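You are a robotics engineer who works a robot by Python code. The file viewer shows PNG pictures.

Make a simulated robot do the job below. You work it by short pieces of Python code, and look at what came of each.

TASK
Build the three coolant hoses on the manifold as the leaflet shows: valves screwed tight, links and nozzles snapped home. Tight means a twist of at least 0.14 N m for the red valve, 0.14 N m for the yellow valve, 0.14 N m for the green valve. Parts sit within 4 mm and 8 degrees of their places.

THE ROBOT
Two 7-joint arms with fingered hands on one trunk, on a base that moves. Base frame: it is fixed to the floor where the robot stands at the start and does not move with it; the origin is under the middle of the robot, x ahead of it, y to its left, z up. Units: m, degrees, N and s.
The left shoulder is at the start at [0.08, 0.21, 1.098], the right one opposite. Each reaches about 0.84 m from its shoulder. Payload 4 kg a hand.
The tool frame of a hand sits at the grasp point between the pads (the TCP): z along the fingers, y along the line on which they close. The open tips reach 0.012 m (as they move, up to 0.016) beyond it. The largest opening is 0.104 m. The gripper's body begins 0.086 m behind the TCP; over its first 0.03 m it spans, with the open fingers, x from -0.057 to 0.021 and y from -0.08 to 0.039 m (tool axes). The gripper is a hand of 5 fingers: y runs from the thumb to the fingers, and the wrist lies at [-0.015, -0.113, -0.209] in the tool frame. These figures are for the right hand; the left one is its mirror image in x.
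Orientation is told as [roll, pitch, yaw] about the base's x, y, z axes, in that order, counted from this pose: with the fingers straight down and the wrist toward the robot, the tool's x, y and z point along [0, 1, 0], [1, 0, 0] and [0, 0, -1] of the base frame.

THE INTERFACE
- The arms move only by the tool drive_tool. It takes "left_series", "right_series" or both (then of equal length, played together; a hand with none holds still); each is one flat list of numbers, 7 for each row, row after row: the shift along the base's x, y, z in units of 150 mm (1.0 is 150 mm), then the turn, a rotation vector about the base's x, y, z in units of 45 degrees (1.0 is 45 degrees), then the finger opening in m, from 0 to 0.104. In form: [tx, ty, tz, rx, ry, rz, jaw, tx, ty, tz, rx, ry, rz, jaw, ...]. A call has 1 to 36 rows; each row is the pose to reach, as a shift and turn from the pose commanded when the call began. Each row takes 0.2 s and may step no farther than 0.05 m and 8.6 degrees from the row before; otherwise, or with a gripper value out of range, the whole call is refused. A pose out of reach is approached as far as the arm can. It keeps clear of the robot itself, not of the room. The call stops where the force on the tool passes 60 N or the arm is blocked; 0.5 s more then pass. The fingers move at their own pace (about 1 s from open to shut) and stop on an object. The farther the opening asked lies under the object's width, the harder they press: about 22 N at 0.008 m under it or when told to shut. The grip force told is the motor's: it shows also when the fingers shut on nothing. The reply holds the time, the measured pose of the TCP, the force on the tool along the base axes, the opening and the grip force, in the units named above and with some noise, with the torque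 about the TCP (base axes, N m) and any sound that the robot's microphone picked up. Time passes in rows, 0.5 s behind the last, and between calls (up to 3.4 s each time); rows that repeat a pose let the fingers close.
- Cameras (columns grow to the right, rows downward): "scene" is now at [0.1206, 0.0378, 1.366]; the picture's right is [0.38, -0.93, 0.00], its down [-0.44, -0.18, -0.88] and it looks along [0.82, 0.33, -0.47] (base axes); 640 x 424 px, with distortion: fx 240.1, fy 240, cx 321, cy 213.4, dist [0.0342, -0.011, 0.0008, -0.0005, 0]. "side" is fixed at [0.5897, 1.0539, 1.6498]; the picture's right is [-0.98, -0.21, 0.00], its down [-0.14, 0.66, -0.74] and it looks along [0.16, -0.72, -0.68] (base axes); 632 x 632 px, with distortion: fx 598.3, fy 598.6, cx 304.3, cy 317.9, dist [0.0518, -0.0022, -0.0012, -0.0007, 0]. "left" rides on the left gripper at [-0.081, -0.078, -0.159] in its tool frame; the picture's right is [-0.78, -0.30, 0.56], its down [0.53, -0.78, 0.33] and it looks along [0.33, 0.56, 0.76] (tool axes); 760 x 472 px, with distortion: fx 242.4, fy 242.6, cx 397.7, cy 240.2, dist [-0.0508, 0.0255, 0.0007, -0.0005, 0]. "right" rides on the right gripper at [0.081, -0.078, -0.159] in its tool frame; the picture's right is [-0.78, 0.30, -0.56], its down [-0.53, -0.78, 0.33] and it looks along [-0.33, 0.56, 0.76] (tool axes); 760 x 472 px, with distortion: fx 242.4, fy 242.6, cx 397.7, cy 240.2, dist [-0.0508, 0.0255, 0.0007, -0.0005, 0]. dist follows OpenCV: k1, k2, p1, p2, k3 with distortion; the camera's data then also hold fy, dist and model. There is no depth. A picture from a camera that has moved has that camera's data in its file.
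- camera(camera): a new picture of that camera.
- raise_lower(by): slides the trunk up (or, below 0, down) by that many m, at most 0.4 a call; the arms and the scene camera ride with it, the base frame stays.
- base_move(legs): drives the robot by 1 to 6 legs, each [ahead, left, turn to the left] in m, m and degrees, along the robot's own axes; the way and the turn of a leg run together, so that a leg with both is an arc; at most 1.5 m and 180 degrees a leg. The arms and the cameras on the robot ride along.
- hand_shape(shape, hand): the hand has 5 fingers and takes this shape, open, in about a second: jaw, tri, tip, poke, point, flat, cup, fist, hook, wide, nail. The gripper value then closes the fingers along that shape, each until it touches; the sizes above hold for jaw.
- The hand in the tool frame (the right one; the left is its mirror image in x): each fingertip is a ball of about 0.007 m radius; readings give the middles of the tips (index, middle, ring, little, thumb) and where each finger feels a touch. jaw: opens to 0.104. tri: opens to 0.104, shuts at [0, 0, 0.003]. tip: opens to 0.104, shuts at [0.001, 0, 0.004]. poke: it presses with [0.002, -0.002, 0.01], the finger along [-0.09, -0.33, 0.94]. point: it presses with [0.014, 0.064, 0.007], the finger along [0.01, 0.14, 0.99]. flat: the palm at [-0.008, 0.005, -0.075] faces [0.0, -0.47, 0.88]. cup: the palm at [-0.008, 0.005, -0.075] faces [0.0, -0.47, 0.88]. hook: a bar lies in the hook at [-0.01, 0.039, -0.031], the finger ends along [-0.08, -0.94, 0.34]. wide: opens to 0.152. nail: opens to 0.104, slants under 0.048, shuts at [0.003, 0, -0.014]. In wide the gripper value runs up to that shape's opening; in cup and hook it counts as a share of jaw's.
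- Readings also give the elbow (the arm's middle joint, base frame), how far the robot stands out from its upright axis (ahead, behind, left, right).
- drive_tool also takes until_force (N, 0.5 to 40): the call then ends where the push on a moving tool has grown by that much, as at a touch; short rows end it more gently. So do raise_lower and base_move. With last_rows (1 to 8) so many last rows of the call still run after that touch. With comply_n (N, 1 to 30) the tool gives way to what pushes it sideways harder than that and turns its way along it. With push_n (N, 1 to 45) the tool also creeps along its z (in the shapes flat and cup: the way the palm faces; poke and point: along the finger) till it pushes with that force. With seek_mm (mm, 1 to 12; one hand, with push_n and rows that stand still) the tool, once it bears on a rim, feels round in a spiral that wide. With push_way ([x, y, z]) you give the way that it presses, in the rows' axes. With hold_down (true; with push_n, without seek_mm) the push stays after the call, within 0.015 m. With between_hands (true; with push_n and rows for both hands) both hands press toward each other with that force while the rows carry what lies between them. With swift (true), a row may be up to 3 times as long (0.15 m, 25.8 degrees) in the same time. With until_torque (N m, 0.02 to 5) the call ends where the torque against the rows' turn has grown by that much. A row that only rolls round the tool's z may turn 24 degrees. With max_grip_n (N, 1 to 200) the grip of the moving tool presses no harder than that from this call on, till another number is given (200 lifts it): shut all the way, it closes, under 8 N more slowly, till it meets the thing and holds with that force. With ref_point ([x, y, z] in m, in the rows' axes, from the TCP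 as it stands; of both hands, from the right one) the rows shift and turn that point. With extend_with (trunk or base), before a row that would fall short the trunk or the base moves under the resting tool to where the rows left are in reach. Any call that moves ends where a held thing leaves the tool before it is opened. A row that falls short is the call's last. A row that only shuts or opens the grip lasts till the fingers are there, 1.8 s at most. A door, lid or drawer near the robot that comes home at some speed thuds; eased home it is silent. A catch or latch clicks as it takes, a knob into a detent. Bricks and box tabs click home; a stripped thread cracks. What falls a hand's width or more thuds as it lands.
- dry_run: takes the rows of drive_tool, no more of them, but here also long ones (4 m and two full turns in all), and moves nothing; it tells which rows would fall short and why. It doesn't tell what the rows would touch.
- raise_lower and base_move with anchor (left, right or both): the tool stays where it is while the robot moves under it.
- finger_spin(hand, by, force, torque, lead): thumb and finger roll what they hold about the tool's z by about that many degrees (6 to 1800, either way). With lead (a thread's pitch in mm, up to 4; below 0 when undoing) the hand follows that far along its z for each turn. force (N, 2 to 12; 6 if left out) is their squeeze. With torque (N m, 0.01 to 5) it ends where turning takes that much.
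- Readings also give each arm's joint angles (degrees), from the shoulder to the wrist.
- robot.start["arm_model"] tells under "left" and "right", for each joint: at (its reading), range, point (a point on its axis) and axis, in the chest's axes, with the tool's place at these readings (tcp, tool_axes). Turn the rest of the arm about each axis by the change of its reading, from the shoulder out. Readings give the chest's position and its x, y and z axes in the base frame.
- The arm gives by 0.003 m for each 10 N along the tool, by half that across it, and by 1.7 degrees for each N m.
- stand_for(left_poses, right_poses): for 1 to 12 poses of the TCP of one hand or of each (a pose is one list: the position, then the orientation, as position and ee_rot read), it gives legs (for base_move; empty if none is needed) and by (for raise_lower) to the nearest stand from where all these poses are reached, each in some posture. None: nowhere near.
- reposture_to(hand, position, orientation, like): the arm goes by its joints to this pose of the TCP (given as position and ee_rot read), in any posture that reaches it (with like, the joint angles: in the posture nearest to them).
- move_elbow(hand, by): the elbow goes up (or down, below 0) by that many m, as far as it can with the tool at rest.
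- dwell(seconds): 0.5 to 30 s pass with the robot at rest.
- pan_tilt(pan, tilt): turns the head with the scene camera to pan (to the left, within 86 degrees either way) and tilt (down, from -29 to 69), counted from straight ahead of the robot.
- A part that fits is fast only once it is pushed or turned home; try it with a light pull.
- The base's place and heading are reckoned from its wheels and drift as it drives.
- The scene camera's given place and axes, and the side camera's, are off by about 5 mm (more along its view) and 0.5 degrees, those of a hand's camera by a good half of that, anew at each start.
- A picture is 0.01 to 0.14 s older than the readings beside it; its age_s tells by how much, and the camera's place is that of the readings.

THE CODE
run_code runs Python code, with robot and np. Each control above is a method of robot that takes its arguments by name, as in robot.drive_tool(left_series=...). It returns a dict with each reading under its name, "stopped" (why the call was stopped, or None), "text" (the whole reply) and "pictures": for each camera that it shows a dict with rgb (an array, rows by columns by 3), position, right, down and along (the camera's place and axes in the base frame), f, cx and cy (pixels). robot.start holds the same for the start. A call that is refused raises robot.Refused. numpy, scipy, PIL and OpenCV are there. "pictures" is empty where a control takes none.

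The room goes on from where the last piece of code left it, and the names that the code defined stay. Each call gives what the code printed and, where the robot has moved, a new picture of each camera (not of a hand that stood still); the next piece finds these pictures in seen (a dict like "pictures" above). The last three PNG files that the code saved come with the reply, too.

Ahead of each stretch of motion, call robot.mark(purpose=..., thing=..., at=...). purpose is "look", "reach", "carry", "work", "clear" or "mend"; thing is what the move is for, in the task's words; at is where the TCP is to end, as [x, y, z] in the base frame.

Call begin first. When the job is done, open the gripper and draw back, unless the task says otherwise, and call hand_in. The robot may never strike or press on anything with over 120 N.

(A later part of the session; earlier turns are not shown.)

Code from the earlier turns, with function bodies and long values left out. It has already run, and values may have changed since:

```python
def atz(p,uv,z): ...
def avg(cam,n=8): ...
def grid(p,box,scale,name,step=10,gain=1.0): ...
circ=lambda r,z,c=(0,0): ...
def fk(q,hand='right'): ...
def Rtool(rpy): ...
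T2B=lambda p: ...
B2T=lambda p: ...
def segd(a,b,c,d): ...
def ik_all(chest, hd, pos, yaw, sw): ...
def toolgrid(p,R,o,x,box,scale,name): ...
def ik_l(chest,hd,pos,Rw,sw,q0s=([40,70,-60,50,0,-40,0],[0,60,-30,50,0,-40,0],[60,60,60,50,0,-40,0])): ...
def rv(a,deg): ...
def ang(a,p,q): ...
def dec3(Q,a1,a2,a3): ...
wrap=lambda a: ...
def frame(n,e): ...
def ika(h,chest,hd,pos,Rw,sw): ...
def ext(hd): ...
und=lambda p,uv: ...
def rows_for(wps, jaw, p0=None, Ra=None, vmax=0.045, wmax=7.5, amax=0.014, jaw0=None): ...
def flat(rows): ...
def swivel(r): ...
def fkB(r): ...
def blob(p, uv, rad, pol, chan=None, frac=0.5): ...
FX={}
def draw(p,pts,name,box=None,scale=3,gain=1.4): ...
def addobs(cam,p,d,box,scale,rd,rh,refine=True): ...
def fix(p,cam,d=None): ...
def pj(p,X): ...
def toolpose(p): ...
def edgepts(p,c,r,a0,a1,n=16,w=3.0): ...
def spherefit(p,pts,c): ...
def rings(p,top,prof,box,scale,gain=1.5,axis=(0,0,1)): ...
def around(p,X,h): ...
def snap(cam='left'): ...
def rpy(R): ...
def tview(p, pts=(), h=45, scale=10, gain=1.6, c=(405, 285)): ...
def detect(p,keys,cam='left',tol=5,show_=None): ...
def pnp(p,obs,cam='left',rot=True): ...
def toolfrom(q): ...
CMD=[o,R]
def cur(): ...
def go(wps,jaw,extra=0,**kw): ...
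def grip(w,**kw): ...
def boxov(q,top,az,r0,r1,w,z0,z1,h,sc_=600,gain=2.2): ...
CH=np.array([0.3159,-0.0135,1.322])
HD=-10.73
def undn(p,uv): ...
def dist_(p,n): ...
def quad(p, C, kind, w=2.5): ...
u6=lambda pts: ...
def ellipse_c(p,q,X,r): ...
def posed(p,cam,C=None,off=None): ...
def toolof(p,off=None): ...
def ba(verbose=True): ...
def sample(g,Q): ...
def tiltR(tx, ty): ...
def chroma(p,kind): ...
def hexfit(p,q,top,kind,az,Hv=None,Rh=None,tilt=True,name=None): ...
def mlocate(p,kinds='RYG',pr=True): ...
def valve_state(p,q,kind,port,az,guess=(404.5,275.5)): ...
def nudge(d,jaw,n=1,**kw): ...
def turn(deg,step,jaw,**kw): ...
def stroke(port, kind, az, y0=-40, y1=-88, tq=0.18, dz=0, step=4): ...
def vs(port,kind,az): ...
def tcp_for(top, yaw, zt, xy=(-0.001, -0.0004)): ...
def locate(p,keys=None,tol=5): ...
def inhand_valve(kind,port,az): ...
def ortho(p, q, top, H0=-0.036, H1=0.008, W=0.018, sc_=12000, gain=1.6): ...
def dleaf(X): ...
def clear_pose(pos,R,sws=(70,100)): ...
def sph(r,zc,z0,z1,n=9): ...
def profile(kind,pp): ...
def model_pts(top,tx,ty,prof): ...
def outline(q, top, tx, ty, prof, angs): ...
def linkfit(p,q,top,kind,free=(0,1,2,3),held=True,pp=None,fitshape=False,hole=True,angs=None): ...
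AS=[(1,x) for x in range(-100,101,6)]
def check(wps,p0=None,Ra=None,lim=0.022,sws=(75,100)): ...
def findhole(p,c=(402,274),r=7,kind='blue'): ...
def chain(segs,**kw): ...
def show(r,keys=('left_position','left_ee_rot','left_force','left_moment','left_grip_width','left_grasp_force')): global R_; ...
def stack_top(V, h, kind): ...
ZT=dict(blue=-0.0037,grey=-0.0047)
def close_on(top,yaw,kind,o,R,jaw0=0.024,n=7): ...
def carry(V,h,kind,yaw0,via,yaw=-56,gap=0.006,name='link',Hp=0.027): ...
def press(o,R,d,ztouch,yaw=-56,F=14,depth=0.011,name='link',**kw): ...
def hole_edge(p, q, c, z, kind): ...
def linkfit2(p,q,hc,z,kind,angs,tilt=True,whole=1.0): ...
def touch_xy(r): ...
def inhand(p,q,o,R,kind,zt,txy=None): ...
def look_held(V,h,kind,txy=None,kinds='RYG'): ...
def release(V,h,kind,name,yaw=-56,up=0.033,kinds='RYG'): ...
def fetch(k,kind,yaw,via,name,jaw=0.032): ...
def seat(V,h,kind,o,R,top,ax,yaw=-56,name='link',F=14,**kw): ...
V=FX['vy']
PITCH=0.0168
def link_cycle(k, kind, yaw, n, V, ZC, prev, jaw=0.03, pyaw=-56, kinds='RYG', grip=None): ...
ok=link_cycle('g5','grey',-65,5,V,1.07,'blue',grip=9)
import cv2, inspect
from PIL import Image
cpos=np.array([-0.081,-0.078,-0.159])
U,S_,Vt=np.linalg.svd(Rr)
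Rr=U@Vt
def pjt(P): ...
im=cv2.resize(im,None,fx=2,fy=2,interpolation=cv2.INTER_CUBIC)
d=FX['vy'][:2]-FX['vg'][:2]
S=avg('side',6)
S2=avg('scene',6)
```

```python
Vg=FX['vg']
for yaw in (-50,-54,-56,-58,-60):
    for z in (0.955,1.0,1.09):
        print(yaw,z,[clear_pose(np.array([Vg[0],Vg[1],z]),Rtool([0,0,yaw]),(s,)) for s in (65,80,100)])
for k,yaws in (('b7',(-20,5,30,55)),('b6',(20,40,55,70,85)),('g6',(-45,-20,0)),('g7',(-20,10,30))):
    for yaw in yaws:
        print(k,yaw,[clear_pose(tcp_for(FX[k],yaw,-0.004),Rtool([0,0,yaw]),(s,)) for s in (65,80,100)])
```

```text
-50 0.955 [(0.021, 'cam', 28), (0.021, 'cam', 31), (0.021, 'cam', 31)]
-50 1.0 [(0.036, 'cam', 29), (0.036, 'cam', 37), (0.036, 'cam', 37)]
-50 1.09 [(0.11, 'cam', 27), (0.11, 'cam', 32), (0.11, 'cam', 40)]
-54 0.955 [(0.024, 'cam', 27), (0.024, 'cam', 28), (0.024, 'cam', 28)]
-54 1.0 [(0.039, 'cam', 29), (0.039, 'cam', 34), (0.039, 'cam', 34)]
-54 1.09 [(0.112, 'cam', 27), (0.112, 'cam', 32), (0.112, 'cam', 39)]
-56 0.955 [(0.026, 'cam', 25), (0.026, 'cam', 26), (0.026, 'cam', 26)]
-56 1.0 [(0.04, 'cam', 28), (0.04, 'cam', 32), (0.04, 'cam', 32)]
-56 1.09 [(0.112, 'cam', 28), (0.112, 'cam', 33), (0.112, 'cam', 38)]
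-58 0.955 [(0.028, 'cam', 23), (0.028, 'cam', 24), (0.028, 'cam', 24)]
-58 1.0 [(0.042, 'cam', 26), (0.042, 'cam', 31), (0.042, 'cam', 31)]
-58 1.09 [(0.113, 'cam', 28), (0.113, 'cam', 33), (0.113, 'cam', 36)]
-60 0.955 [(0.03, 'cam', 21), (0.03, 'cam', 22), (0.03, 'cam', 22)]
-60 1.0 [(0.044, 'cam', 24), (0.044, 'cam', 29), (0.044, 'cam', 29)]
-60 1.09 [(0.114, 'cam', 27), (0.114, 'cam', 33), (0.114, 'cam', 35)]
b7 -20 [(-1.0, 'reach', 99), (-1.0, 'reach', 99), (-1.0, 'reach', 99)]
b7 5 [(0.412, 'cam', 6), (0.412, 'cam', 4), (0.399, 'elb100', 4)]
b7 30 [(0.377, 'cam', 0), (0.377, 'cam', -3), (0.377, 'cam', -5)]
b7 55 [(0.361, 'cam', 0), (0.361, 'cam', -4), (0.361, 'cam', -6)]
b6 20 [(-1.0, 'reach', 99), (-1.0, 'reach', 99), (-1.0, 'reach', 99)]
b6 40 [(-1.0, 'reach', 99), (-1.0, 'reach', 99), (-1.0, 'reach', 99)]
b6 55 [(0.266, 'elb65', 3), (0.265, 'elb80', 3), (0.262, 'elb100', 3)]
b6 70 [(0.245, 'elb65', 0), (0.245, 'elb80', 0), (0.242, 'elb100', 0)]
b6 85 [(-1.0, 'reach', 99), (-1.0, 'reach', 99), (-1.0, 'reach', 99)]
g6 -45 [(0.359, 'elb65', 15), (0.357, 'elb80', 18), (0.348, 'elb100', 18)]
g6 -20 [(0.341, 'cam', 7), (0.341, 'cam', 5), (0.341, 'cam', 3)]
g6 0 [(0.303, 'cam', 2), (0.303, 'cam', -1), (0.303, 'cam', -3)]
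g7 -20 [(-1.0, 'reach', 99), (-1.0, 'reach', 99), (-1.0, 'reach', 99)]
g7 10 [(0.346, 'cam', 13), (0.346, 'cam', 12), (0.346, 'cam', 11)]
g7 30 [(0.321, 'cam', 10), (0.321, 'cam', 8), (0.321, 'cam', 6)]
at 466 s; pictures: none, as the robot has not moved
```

```python
print(CH,HD)
print([ (j['range']) for j in robot.start['arm_model']['left']['joints']] if 'joints' in robot.start['arm_model']['left'] else robot.start['arm_model']['left'])
for dz in (0,-0.05):
  print('dz',dz)
  for k,yaws in (('b7',(-15,-10,-5,0,5,10,20)),('b6',(30,35,40,45,50,55,60)),('g7',(-10,0,10,20)),('needle',(0,10,20,30,40))):
    for yaw in yaws:
        x=ika('left',CH+[0,0,dz],HD,tcp_for(FX[k],yaw,-0.004 if k!='needle' else -0.025),Rtool([0,0,yaw]),65)
        print(k,yaw,None if x is None else {kk:(np.round(v,2) if kk not in('el','w') else '') for kk,v in x.items() if kk not in ('el','w')})
```

```text
[ 0.3159 -0.0135  1.322 ] -10.73
{'at': [68.62, 97.83, -30.97, 100.23, 87.87, -115.32, 30.24], 'range': [[-107.0, 107.0], [-66.0, 124.0], [-147.0, 147.0], [2.0, 147.0], [-164.0, 164.0], [-115.0, 115.0], [-172.0, 172.0]], 'point': [[0.0772, 0.2081, 0.0706], [0.0774, 0.2082, 0.0006], [0.1098, 0.2912, 0.0131], [0.1769, 0.4909, 0.0252], [0.2032, 0.4299, 0.0974], [0.2773, 0.3367, 0.263], [0.3196, 0.3368, 0.2073]], 'axis': [[-0.0024, -0.0016, 1.0], [0.9312, -0.3645, 0.0016], [-0.3608, -0.9223, -0.1386], [0.8252, -0.2465, -0.5082], [-0.3635, 0.4568, -0.8119], [-0.4013, -0.8633, -0.3061], [-0.6045, -0.0015, 0.7966]], 'slides': [False, False, False, False, False, False, False], 'tcp': [0.3915, 0.3221, 0.0542], 'tool_axes': [[0.0001, 1.0, 0.0019], [1.0, -0.0001, 0.0033], [0.0033, 0.0019, -1.0]]}
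dz 0
b7 -15 None
b7 -10 None
b7 -5 {'q': array([  94.68,   71.05, -117.52,   14.38,  153.53,  -61.36,  -94.18]), 'mg': np.float64(10.47), 'd': np.float64(0.59), 'cl': np.float64(0.45)}
b7 0 {'q': array([  98.28,   72.53, -118.72,   22.18,  152.61,  -54.56,  -88.38]), 'mg': np.float64(8.72), 'd': np.float64(0.58), 'cl': np.float64(0.47)}
b7 5 {'q': array([ 100.95,   73.65, -119.62,   28.3 ,  151.25,  -48.48,  -82.52]), 'mg': np.float64(6.05), 'd': np.float64(0.57), 'cl': np.float64(0.48)}
b7 10 {'q': array([ 103.06,   74.57, -120.36,   33.44,  149.31,  -42.84,  -76.27]), 'mg': np.float64(3.94), 'd': np.float64(0.56), 'cl': np.float64(0.49)}
b7 20 {'q': array([ 106.06,   76.01, -121.55,   41.86,  142.69,  -32.65,  -61.36]), 'mg': np.float64(0.94), 'd': np.float64(0.55), 'cl': np.float64(0.49)}
b6 30 None
b6 35 None
b6 40 None
b6 45 None
b6 50 {'q': array([  66.07,   68.63, -115.39,    2.18,  118.21,  -30.93,   -5.71]), 'mg': np.float64(0.18), 'd': np.float64(0.6), 'cl': np.float64(0.32)}
b6 55 {'q': array([  66.46,   69.2 , -115.91,    5.08,  108.89,  -30.36,    7.8 ]), 'mg': np.float64(3.08), 'd': np.float64(0.6), 'cl': np.float64(0.33)}
b6 60 {'q': array([  65.86,   69.37, -116.07,    5.97,  101.27,  -31.08,   19.39]), 'mg': np.float64(3.97), 'd': np.float64(0.6), 'cl': np.float64(0.32)}
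g7 -10 {'q': array([  81.73,   69.81, -116.46,    8.05,  154.4 ,  -61.4 ,  -91.74]), 'mg': np.float64(6.05), 'd': np.float64(0.6), 'cl': np.float64(0.39)}
g7 0 {'q': array([  89.14,   72.97, -119.07,   24.64,  151.3 ,  -47.23,  -78.97]), 'mg': np.float64(12.7), 'd': np.float64(0.58), 'cl': np.float64(0.43)}
g7 10 {'q': array([  93.02,   74.79, -120.54,   34.81,  145.54,  -36.14,  -64.66]), 'mg': np.float64(13.98), 'd': np.float64(0.56), 'cl': np.float64(0.44)}
g7 20 {'q': array([  95.23,   76.06, -121.6 ,   42.33,  134.48,  -27.1 ,  -45.35]), 'mg': np.float64(11.77), 'd': np.float64(0.55), 'cl': np.float64(0.44)}
needle 0 None
needle 10 {'q': array([  87.7 ,   71.09, -117.36,   13.62,  152.25,  -48.96,  -76.12]), 'mg': np.float64(11.62), 'd': np.float64(0.59), 'cl': np.float64(0.42)}
needle 20 {'q': array([  92.78,   73.53, -119.32,   26.62,  145.31,  -36.72,  -60.29]), 'mg': np.float64(14.22), 'd': np.float64(0.57), 'cl': np.float64(0.45)}
needle 30 {'q': array([  95.24,   75.02, -120.5 ,   34.95,  132.96,  -27.76,  -39.56]), 'mg': np.float64(11.76), 'd': np.float64(0.56), 'cl': np.float64(0.45)}
needle 40 {'q': array([  96.15,   76.  , -121.31,   40.76,  112.7 ,  -22.61,  -10.96]), 'mg': np.float64(10.85), 'd': np.float64(0.55), 'cl': np.float64(0.45)}
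dz -0.05
b7 -15 {'q': array([  93.35,   75.75, -116.64,   12.3 ,  152.2 ,  -72.25,  -98.81]), 'mg': np.float64(10.3), 'd': np.float64(0.59), 'cl': np.float64(0.44)}
b7 -10 {'q': array([  97.41,   77.43, -117.6 ,   20.85,  151.78,  -65.34,  -93.06]), 'mg': np.float64(9.59), 'd': np.float64(0.58), 'cl': np.float64(0.46)}
b7 -5 {'q': array([ 100.44,   78.69, -118.28,   27.44,  151.01,  -59.23,  -87.52]), 'mg': np.float64(6.56), 'd': np.float64(0.57), 'cl': np.float64(0.47)}
b7 0 {'q': array([ 102.89,   79.72, -118.82,   32.99,  149.81,  -53.55,  -81.86]), 'mg': np.float64(4.11), 'd': np.float64(0.56), 'cl': np.float64(0.48)}
b7 5 {'q': array([ 104.92,   80.61, -119.28,   37.85,  148.06,  -48.19,  -75.86]), 'mg': np.float64(2.08), 'd': np.float64(0.55), 'cl': np.float64(0.49)}
b7 10 {'q': array([ 106.61,   81.37, -119.68,   42.19,  145.64,  -43.1 ,  -69.31]), 'mg': np.float64(0.39), 'd': np.float64(0.55), 'cl': np.float64(0.5)}
b7 20 {'q': array([ 109.1 ,   82.64, -120.36,   49.62,  137.84,  -33.93,  -53.47]), 'mg': np.float64(-2.1), 'd': np.float64(0.53), 'cl': np.float64(0.5)}
b6 30 {'q': array([  70.77,   74.16, -115.61,    4.48,  137.94,  -40.7 ,  -39.45]), 'mg': np.float64(2.48), 'd': np.float64(0.6), 'cl': np.float64(0.34)}
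b6 35 {'q': array([  73.29,   75.59, -116.53,   11.7 ,  130.01,  -36.11,  -26.97]), 'mg': np.float64(9.7), 'd': np.float64(0.59), 'cl': np.float64(0.36)}
b6 40 {'q': array([  74.43,   76.46, -117.04,   16.12,  121.63,  -33.43,  -14.37]), 'mg': np.float64(14.12), 'd': np.float64(0.59), 'cl': np.float64(0.36)}
b6 45 {'q': array([  74.86,   77.05, -117.37,   19.12,  113.01,  -32.14,   -1.66]), 'mg': np.float64(17.12), 'd': np.float64(0.59), 'cl': np.float64(0.36)}
b6 50 {'q': array([  74.79,   77.43, -117.59,   21.11,  104.73,  -32.02,   10.64]), 'mg': np.float64(19.11), 'd': np.float64(0.58), 'cl': np.float64(0.36)}
b6 55 {'q': array([  74.3 ,   77.65, -117.71,   22.27,   97.34,  -32.89,   21.97]), 'mg': np.float64(20.27), 'd': np.float64(0.58), 'cl': np.float64(0.36)}
b6 60 {'q': array([  73.46,   77.72, -117.75,   22.67,   91.21,  -34.5 ,   32.  ]), 'mg': np.float64(20.67), 'd': np.float64(0.58), 'cl': np.float64(0.36)}
g7 -10 {'q': array([  88.79,   77.96, -117.88,   23.69,  151.29,  -58.04,  -84.38]), 'mg': np.float64(12.71), 'd': np.float64(0.58), 'cl': np.float64(0.43)}
g7 0 {'q': array([  93.47,   80.05, -118.99,   34.9 ,  147.59,  -46.63,  -71.91]), 'mg': np.float64(13.53), 'd': np.float64(0.56), 'cl': np.float64(0.44)}
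g7 10 {'q': array([  96.48,   81.56, -119.78,   43.36,  140.72,  -36.84,  -56.84]), 'mg': np.float64(10.52), 'd': np.float64(0.54), 'cl': np.float64(0.45)}
g7 20 {'q': array([  98.25,   82.69, -120.39,   50.04,  128.62,  -29.04,  -36.71]), 'mg': np.float64(8.75), 'd': np.float64(0.53), 'cl': np.float64(0.44)}
needle 0 {'q': array([  87.34,   75.87, -116.57,   12.  ,  152.29,  -60.03,  -82.06]), 'mg': np.float64(10.0), 'd': np.float64(0.59), 'cl': np.float64(0.42)}
needle 10 {'q': array([  93.54,   78.75, -118.17,   26.84,  147.68,  -47.  ,  -68.17]), 'mg': np.float64(13.46), 'd': np.float64(0.57), 'cl': np.float64(0.45)}
needle 20 {'q': array([  96.88,   80.52, -119.08,   36.4 ,  139.75,  -36.96,  -51.88]), 'mg': np.float64(10.12), 'd': np.float64(0.56), 'cl': np.float64(0.46)}
needle 30 {'q': array([  98.65,   81.76, -119.71,   43.41,  126.52,  -29.57,  -30.54]), 'mg': np.float64(8.35), 'd': np.float64(0.54), 'cl': np.float64(0.46)}
needle 40 {'q': array([  99.22,   82.64, -120.17,   48.55,  107.47,  -25.89,   -3.36]), 'mg': np.float64(7.78), 'd': np.float64(0.53), 'cl': np.float64(0.45)}
at 466 s; pictures: none, as the robot has not moved
```

```python
top=release(FX['vy'],6*PITCH,'grey','grey link',-56,0.040)
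import shutil; shutil.copy('c.png','d.png')
V=FX['vg']
print(R_['right_elbow'],dleaf(np.array(R_['right_elbow'])))
ok=link_cycle('b7','blue',0,0,V,1.10,None,pyaw=-58,kinds='RYG')
print(ok)
```

```text
5 rows t 468.2 stopped: None | position=[0.997, 0.026, 1.0763] ee_rot=[0.2, -0.2, -56.2] force=[0.5, -1.0, -0.1] grip_width=0.0315 grasp_force=0.0 joint angles=[30.6, 96.6, -112.8, 54.9, 130.6, -42.9, -36.6]
    swivel 65 d 0.517 forearm-leaflet 0.207 chest z 1.3262 [-0.0003, 0.0229, 0.0039] [0.0002, -0.0241, 0.003]
manifold fix by 8 tool [0.9975 0.0241 1.0773] [  0.24  -0.21 -56.16] minus CMD mm [ 1.   0.5 -1.5] rms 0.17
bore meets the axis 101.0 mm over the valve top (expected 100.8), off by mm [0.  0.1]
[0.5935, -0.0606, 1.3647] [0.3418]
rows 22 least clearance (0.102, 'cam') at row 0, least joint margin -2
22 rows t 473.0 stopped: None | position=[0.6642, 0.6866, 0.8912] ee_rot=[-0.2, 0.0, 0.2] force=[-0.1, 0.1, -0.2] grip_width=0.0303 grasp_force=0.1 joint angles=[99.1, 69.9, -106.7, 21.4, 139.3, -55.9, -86.7]
    swivel 78 d 0.585 forearm-leaflet 0.466 chest z 1.3283 [-0.0003, 0.0229, 0.0039] [0.0003, -0.0228, 0.0025]
tray fix by 11 bad {} tool [0.6635 0.6862 0.8913] [-0.05  0.29  0.17] minus CMD mm [-1.4  1.8 -1.1] rms 0.19
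standing: minus map mm [0.1 0.4 0. ] in tool [-1.7  1.  -4.8] fit 0.27
2 rows t 474.9 stopped: None | position=[0.6654, 0.6857, 0.892] ee_rot=[-0.1, 0.1, 0.2] force=[-0.1, 1.0, 0.4] grip_width=0.009 grasp_force=6.9 joint angles=[99.8, 70.2, -107.0, 23.1, 138.9, -55.1, -85.8]
    ['left_touch: [[-0.0016, 0.0053, 0.0027], -, -, -, [0.0002, -0.0068, 0.0014]]']
    swivel 76 d 0.584 forearm-leaflet 0.465 chest z 1.3282 [-0.0017, 0.0091, 0.0033] [-0.0007, -0.013, 0.003]
tray fix by 11 bad {} tool [0.6647 0.6844 0.8929] [-0.02  0.37  0.2 ] minus CMD mm [-0.3 -0.4  0.5] rms 0.17
top px [400.6 276.9] top in tool mm [-0.5 -0.9 -3.7] socket in tool [-0.2 -0.8 18.3] tilt [ 0.1 -0.7] fit 0.10 touch [-0.7 -0.7]
rows 26 least clearance (0.032, 'cam') at row 25, least joint margin -2
26 rows t 481.2 stopped: None | position=[1.0181, -0.048, 0.9743] ee_rot=[0.0, -0.6, -58.1] force=[1.1, 0.1, 0.0] grip_width=0.0101 grasp_force=3.2 joint angles=[13.7, 79.1, -108.4, 31.0, 128.1, -40.6, -46.4]
    ['left_touch: [[-0.0013, 0.0051, 0.0035], -, -, -, [-0.0001, -0.0077, 0.0017]]']
    swivel 75 d 0.572 forearm-leaflet 0.122 chest z 1.3366 [-0.001, 0.0088, 0.0038] [-0.0012, -0.0132, 0.0022]
manifold fix by 8 tool [ 1.0188 -0.0489  0.9757] [  0.06  -0.71 -58.07] minus CMD mm [ 1.2 -2.3  1.9] rms 0.33
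top px [399.7 276.4] top in tool mm [-0.4 -0.7 -4.7] socket in tool [-0.3 -1.8 17.3] tilt [ 1. -2.] fit 0.13 touch [-0.7 -1. ]
socket minus axis mm [ 0.8 -0.4] top minus axis [ 1.1 -1.1 35.9]
13 rows t 484.1 stopped: stopped in row 12 (left hand): the force on the tool changed by as much as was asked; the commanded pose now lies on the row's line, as far along as the tool got | position=[1.0175, -0.0467, 0.9564] ee_rot=[-0.5, 0.1, -57.9] force=[-3.7, 0.1, 4.0] grip_width=0.0069 grasp_force=7.5 joint angles=[11.2, 76.3, -106.3, 25.6, 127.6, -42.1, -49.1]
    ['left_touch: [[-0.0013, 0.0034, 0.0052], -, -, -, [-0.0004, -0.0103, 0.003]]', 'heard: snap']
    swivel 78 d 0.580 forearm-leaflet 0.106 chest z 1.3366 [-0.0001, 0.0072, 0.0037] [-0.001, -0.0138, 0.0034]
    CMD reset to the reading
SNAP expected seat z 0.9566
True
at 484 s; pictures: scene, left, side, d.png, b.png, a.png
```

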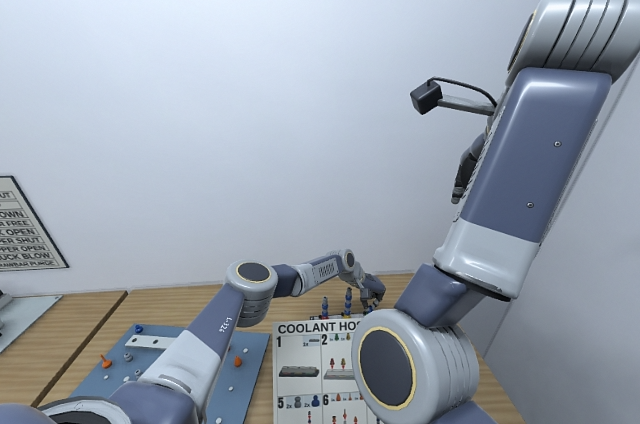

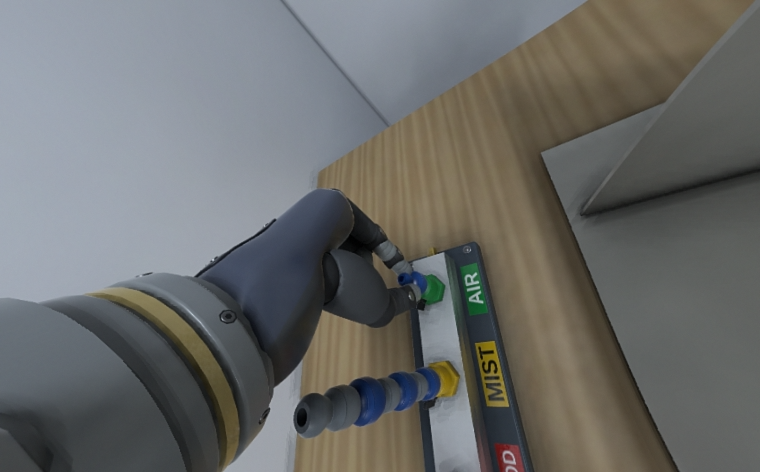

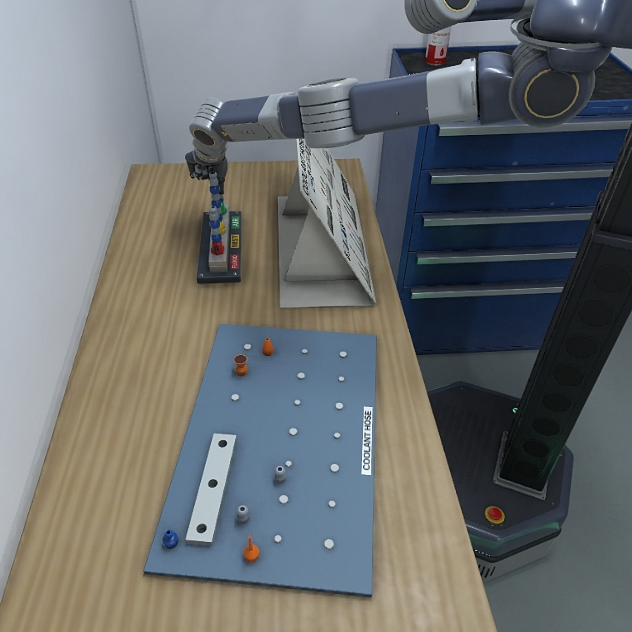

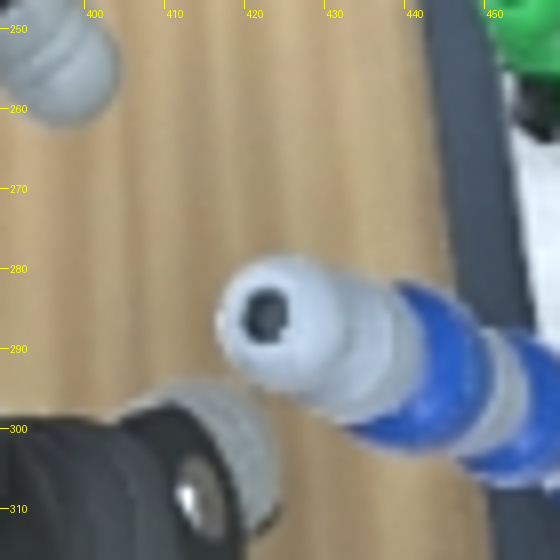

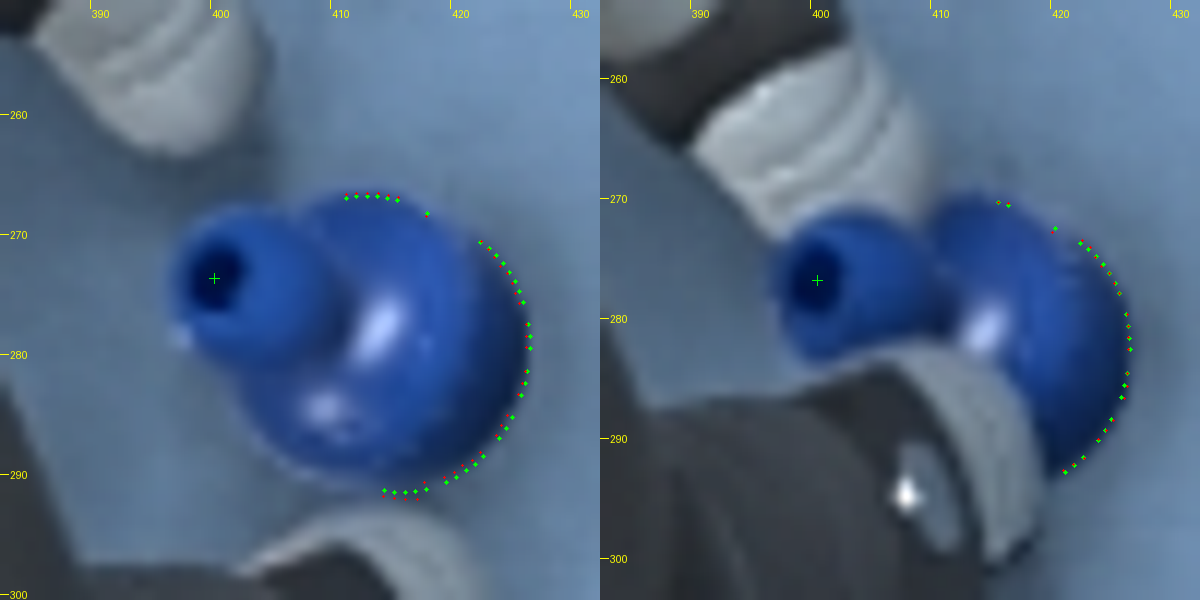

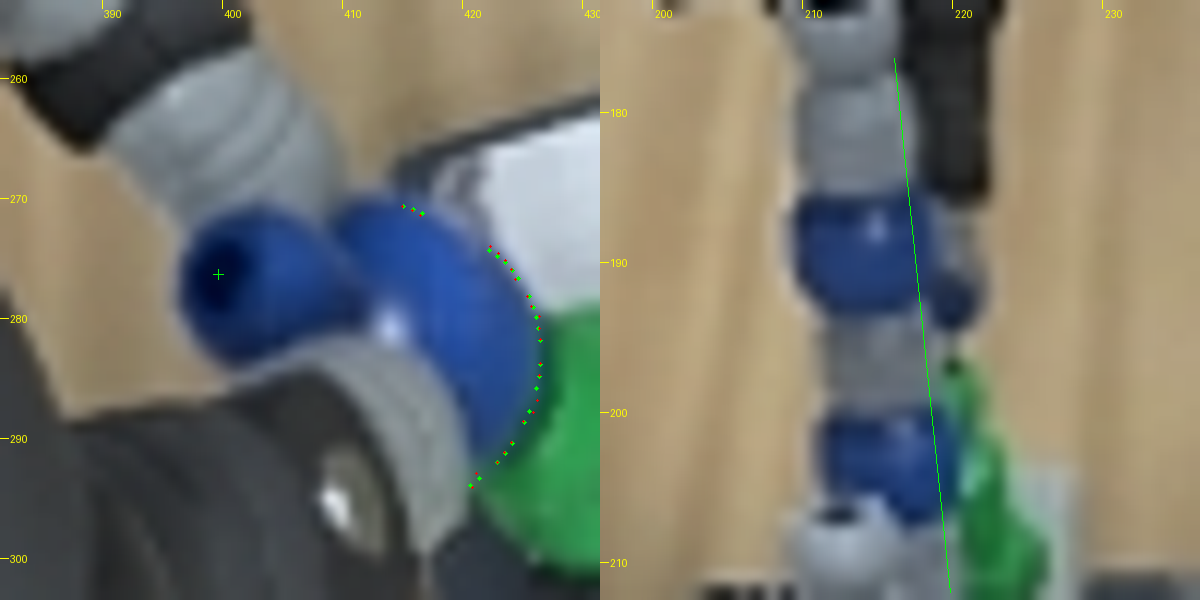

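```python
ok=link_cycle('g6','grey',-45,1,V,1.10,'blue',pyaw=-58,kinds='RYG',grip=9)
print(ok)
```

```text
5 rows t 486.7 stopped: None | position=[1.0175, -0.0458, 0.9888] ee_rot=[-0.2, 0.2, -58.1] force=[-0.3, 0.1, 0.0] grip_width=0.0328 grasp_force=0.1 joint angles=[14.2, 80.5, -106.9, 32.3, 124.9, -42.8, -43.5]
    swivel 75 d 0.569 forearm-leaflet 0.134 chest z 1.334 [0.0003, 0.024, 0.0043] [-0.0001, -0.0229, 0.0027]
manifold fix by 8 tool [ 1.0175 -0.048   0.9898] [ -0.22   0.27 -58.04] minus CMD mm [-0.4  0.4 -1.5] rms 0.30
bore meets the axis 15.5 mm over the valve top (expected 16.8), off by mm [-0. -0.]
rows 23 least clearance (0.042, 'cam') at row 0, least joint margin 11
23 rows t 492.2 stopped: None | position=[0.7199, 0.5807, 0.8875] ee_rot=[0.1, 0.0, -45.0] force=[0.6, 0.0, 0.8] grip_width=0.0284 grasp_force=0.0 joint angles=[85.5, 67.4, -99.5, 15.9, 129.6, -77.7, -114.7]
    swivel 85 d 0.590 forearm-leaflet 0.408 chest z 1.3361 [0.0001, 0.0227, 0.0038] [0.0002, -0.0231, 0.0024]
tray fix by 14 bad {'d11': 4.0} tool [0.7199 0.5799 0.8885] [  0.08   0.16 -45.08] minus CMD mm [0.1 2.4 0.4] rms 0.25
standing: minus map mm [0.1 0.  0. ] in tool [-2.   1.2 -7.6] fit 0.22
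2 rows t 493.9 stopped: None | position=[0.7201, 0.5765, 0.8883] ee_rot=[0.1, 0.0, -45.0] force=[0.2, 1.0, 0.7] grip_width=0.0108 grasp_force=6.8 joint angles=[86.1, 67.8, -103.0, 17.5, 132.8, -76.6, -114.5]
    ['left_touch: [[-0.0012, 0.005, 0.0055], -, -, -, [-0.0012, -0.0089, 0.004]]']
    swivel 79 d 0.589 forearm-leaflet 0.410 chest z 1.3367 [-0.0007, 0.009, 0.0038] [-0.0002, -0.0146, 0.0028]
tray fix by 14 bad {} tool [0.7201 0.5772 0.8883] [  0.09   0.19 -45.07] minus CMD mm [ 0.2 -0.4  0.2] rms 0.27
top px [398.3 275.9] top in tool mm [-1.2 -1.6 -8.4] socket in tool [-0.9 -1.5 13.6] tilt [-0.7 -0.5] fit 0.11 touch [-1.2 -2. ]
rows 23 least clearance (0.036, 'cam') at row 22, least joint margin 11
24 rows t 499.7 stopped: None | position=[1.0174, -0.0476, 0.9849] ee_rot=[0.0, -0.5, -58.0] force=[0.1, 0.4, 0.2] grip_width=0.0093 grasp_force=7.1 joint angles=[14.6, 79.8, -106.9, 32.8, 125.0, -41.3, -44.1]
    ['left_touch: [[-0.0013, 0.0054, 0.0036], -, -, -, [-0.0007, -0.0087, 0.0033]]']
    swivel 77 d 0.569 forearm-leaflet 0.128 chest z 1.3364 [-0.0007, 0.009, 0.0038] [-0.0001, -0.0134, 0.0015]
manifold fix by 8 tool [ 1.0181 -0.0481  0.986 ] [  0.11  -0.48 -57.94] minus CMD mm [ 0.5 -1.5 -0.3] rms 0.30
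top px [397.6 274.9] top in tool mm [-1.3 -1.  -9.2] socket in tool [-1.6 -1.9 12.8] tilt [ 1.4 -1.3] fit 0.20 touch [-1.1 -1.8]
socket minus axis mm [-1.1 -0.1] top minus axis [-0.5 -0.6 33.9]
12 rows t 502.3 stopped: stopped in row 10 (left hand): the force on the tool changed by as much as was asked; the commanded pose now lies on the row's line, as far along as the tool got | position=[1.0189, -0.0466, 0.9696] ee_rot=[-0.3, -0.2, -58.0] force=[-1.6, 2.1, 2.9] grip_width=0.0094 grasp_force=9.4 joint angles=[12.7, 77.3, -104.8, 28.6, 124.6, -42.2, -46.5]
    ['left_touch: [[-0.0007, 0.0038, 0.004], -, -, -, [-0.0008, -0.0092, 0.0024]]', 'heard: snap']
    swivel 79 d 0.576 forearm-leaflet 0.116 chest z 1.3375 [-0.0013, 0.0067, 0.0023] [-0.0012, -0.0143, 0.0029]
    CMD reset to the reading
SNAP expected seat z 0.9689
True
at 502 s; pictures: scene, left, side, c.png, b.png, a.png
```

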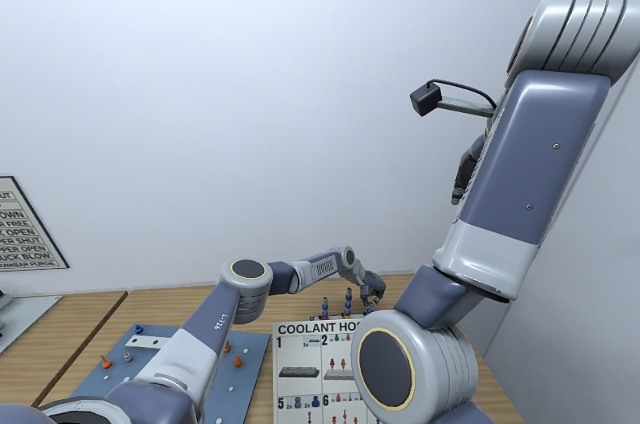

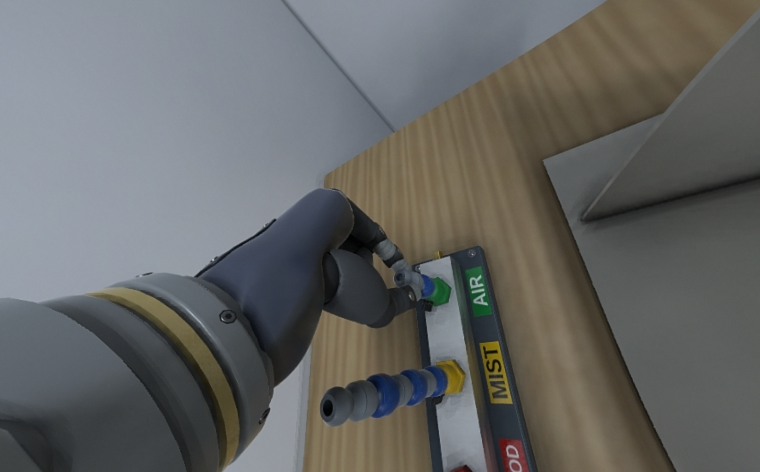

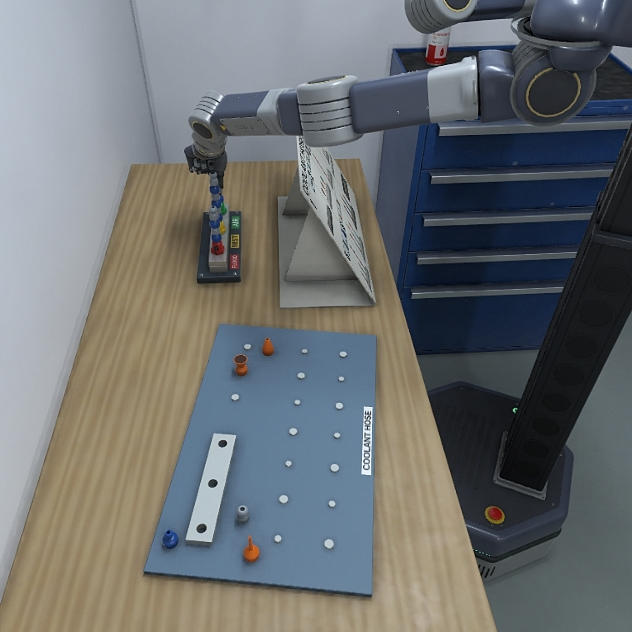

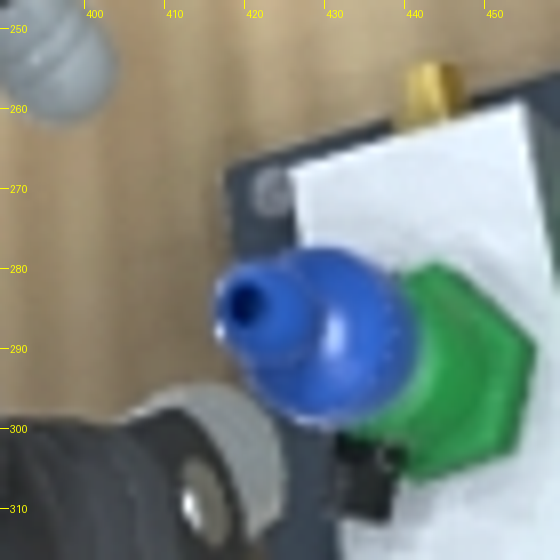

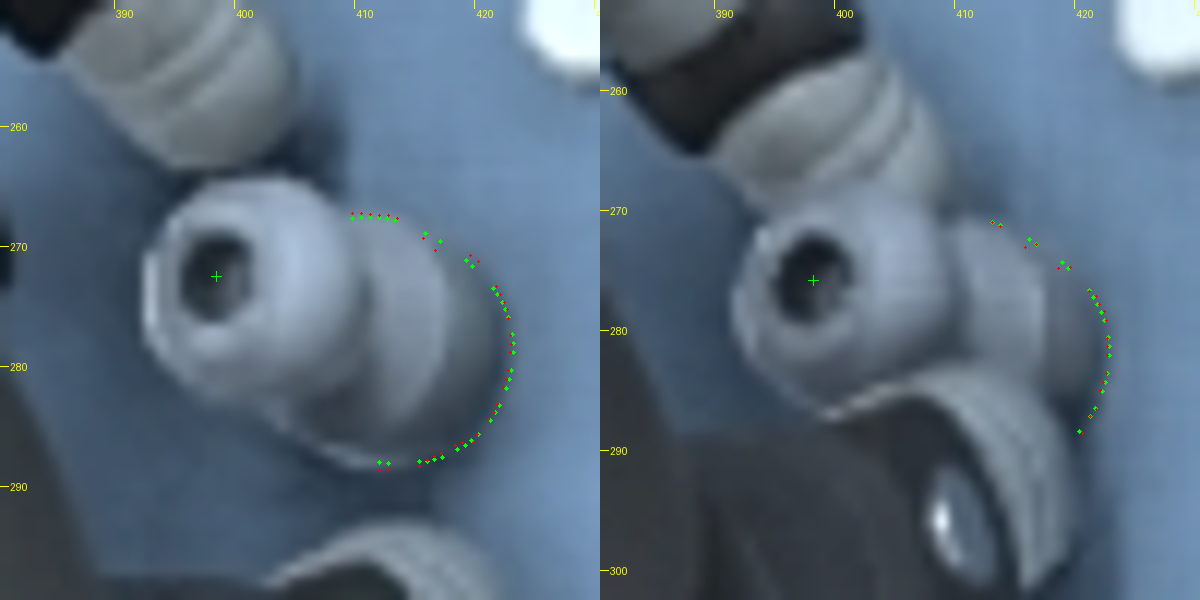

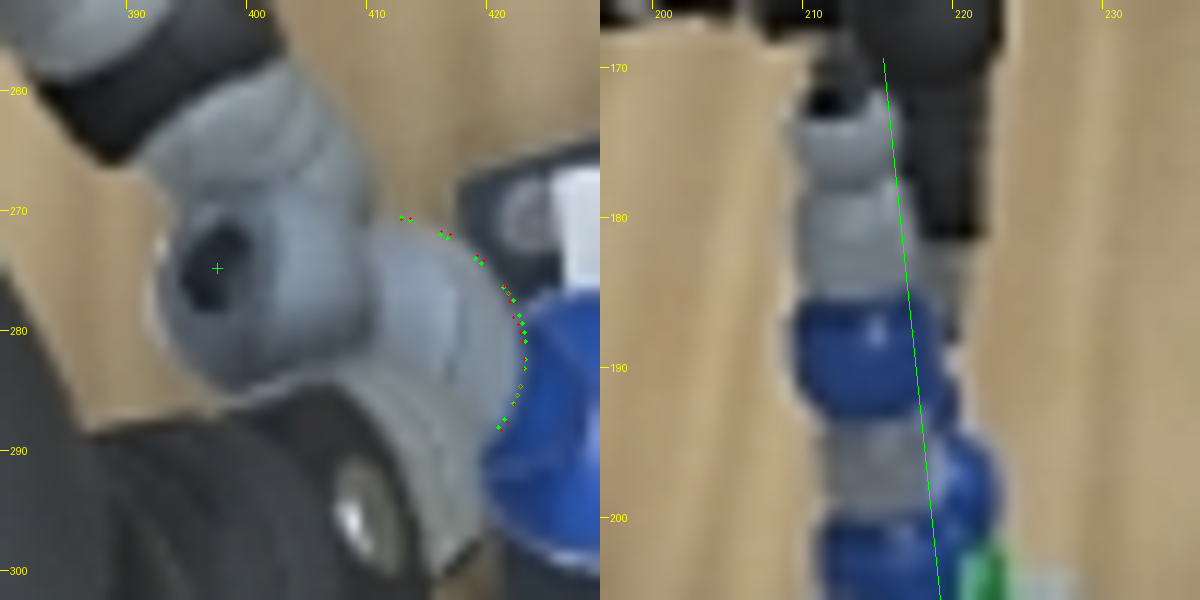

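```python
S=avg('side',6); qs=fix(S,'side')
im=np.array(grid(S,(150,500,270,580),9,None,10,1.0))
def mk(X,col=(255,0,0)):
    uv=(pj(qs,X)[0]-[150,500]+.5)*9; cv2.drawMarker(im,tuple(int(v) for v in uv),col,cv2.MARKER_CROSS,12,1)
for k in ('b6','g7','needle'): mk(FX[k])
for uv in [(213.5,433),(236,434),(209.5,541.5),(186,540)]: 
    X=atz(qs,np.array(uv,float),0.88); print(uv,X.round(4)); mk(X,(0,255,0))
print(FX['b6'])
for yaw in (40,45,50,60):
    T=tcp_for(FX['b6'],yaw,ZT['blue']); th=T+Rtool([0,0,yaw])@np.array([0,-0.021,0.003]); th[2]=0.88; mk(th,(255,255,0)); print(yaw,th.round(4))
Image.fromarray(im).save('a.png')
CH0=CH.copy()
for chz in (1.272,):
    CH=np.array([CH0[0],CH0[1],chz])
    for z in (0.985,1.0,1.09): print(z,[clear_pose(np.array([V[0],V[1],z]),Rtool([0,0,-58]),(s,)) for s in (65,80,100)],[round(float(ika('left',CH,HD,np.array([V[0],V[1],z]),Rtool([0,0,-58]),s)['cl']),3) for s in (65,80,100,110)])
    for yaw in (35,40,45,50): 
        x=ika('left',CH,HD,tcp_for(FX['b6'],yaw,-0.004),Rtool([0,0,yaw]),80); print(yaw,None if x is None else (x['q'].round(0),round(x['d'],3)))
CH=CH0
print(R_['chest position'])
```

```text
(213.5, 433) [0.8395 0.5269 0.88  ]
(236, 434) [0.8044 0.5211 0.88  ]
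(209.5, 541.5) [0.7864 0.6978 0.88  ]
(186, 540) [0.818  0.7025 0.88  ]
[0.8407 0.7044 0.8961]
40 [0.8243 0.6919 0.88  ]
45 [0.8255 0.6905 0.88  ]
50 [0.8267 0.6892 0.88  ]
60 [0.8296 0.687  0.88  ]
0.985 [(0.035, 'cam', 28), (0.035, 'cam', 34), (0.035, 'cam', 34)] [0.126, 0.111, 0.084, 0.07]
1.0 [(0.042, 'cam', 28), (0.042, 'cam', 35), (0.042, 'cam', 35)] [0.137, 0.121, 0.093, 0.078]
1.09 [(0.113, 'cam', 23), (0.113, 'cam', 28), (0.095, 'elb100', 34)] [0.199, 0.18, 0.147, 0.13]
35 (array([  74.,   74., -102.,   12.,  114.,  -37.,  -26.]), np.float64(0.593))
40 (array([  75.,   74., -102.,   16.,  106.,  -35.,  -13.]), np.float64(0.588))
45 (array([  76.,   75., -103.,   19.,   97.,  -35.,   -0.]), np.float64(0.585))
50 (array([  76.,   75., -103.,   21.,   89.,  -35.,   11.]), np.float64(0.583))
[0.3165, -0.0154, 1.3375]
at 502 s; pictures: a.png
```

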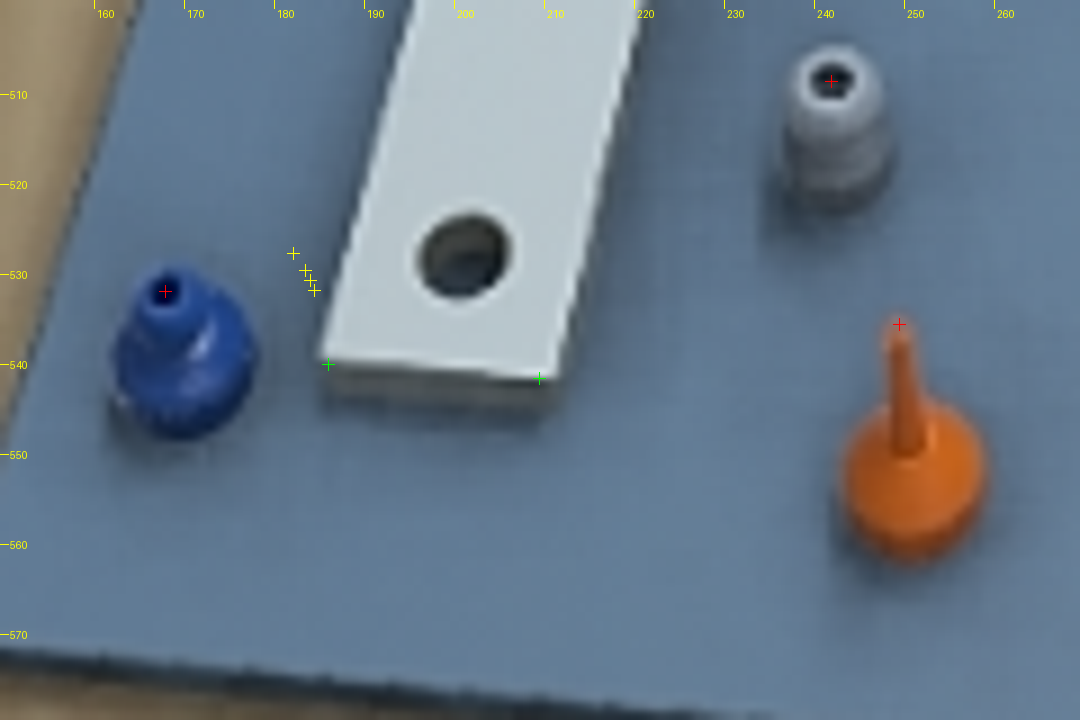

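```python
top=release(V,2*PITCH,'grey','grey link',-58,0.039)
k='b6'; kind='blue'; yaw=50; pyaw=-58; name='blue link'; P_=FX[k]
c=CMD[0].copy(); T=tcp_for(P_,yaw,ZT[kind],(-0.0003,-0.0004)); E=np.array([0.955,0.17]); M=np.array([0.885,0.52])
wp=[((c[0],c[1],1.072),(0,0,pyaw)),((c[0]-0.012,c[1]+0.042,1.085),(0,0,pyaw)),((E[0],E[1],1.08),(0,0,pyaw+12)),((M[0],M[1],1.03),(0,0,20)),((T[0],T[1],T[2]+0.09),(0,0,yaw))]
CH=np.array(R_['chest position']); check(wp)
robot.mark(purpose='reach',thing=name,at=list(T))
r=chain([(wp,0.026,dict(amax=0.012))]); assert not r['stopped']
r=robot.raise_lower(by=-0.065); show(r,('left_position','left_ee_rot','left_force','left_joint angles')); print(r['chest position'],swivel(r))
CMD[0]=CMD[0]+[0,0,-0.065]
p=avg('left',4); o,R,q,ob=locate(p); hc=hole_edge(p,q,findhole(p,pj(q,FX[k])[0],3,kind),FX[k][2],kind)
top,tl,e,im=linkfit2(p,q,hc,FX[k][2],kind,AS,tilt=False); print('standing: minus map mm',((top-FX[k])*1000).round(1),'in tool',(R.T@(top-o)*1000).round(1),'fit %.2f'%e)
Image.fromarray(im).save('b.png')
```

```text
5 rows t 504.5 stopped: None | position=[1.0175, -0.0472, 1.0069] ee_rot=[-0.3, -0.1, -58.0] force=[0.7, 0.3, -0.9] grip_width=0.0344 grasp_force=0.1 joint angles=[15.4, 81.9, -105.0, 34.6, 122.2, -43.6, -41.0]
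    swivel 77 d 0.565 forearm-leaflet 0.146 chest z 1.3377 [0.0009, 0.0226, 0.0033] [-0.0005, -0.0243, 0.0033]
manifold fix by 8 tool [ 1.0184 -0.0485  1.009 ] [ -0.33  -0.12 -57.84] minus CMD mm [-0.7 -0.6  0.4] rms 0.30
bore meets the axis 33.3 mm over the valve top (expected 33.6), off by mm [0.  0.1]
rows 24 least clearance (0.054, 'cam') at row 0, least joint margin 18
24 rows t 510.4 stopped: None | position=[0.8412, 0.7067, 0.9813] ee_rot=[0.1, 0.2, 49.5] force=[0.3, 0.5, -0.4] grip_width=0.0278 grasp_force=0.2 joint angles=[77.2, 82.0, -119.7, 26.8, 105.0, -33.5, 13.4]
    swivel 62 d 0.578 forearm-leaflet 0.397 chest z 1.3367 [0.0003, 0.0205, 0.0036] [-0.0001, -0.021, 0.0027]
t 511.8 stopped: None | position=[0.8401, 0.7064, 0.9176] ee_rot=[0.1, 0.2, 49.5] force=[0.0, -0.2, 1.0] joint angles=[77.2, 81.6, -118.8, 26.5, 104.2, -33.6, 13.2]
[0.3163, -0.0125, 1.2737] swivel 62 d 0.576 forearm-leaflet 0.378
tray fix by 2 bad {} tool [0.84   0.7071 0.9178] [ 0.24  0.41 49.64] minus CMD mm [-0.7  2.2  0.4] rms 0.14
standing: minus map mm [-0.1  0.2  0. ] in tool [-2.2 -1.3 21.7] fit 0.25
at 512 s; pictures: scene, right, left, side, c.png, b.png
```

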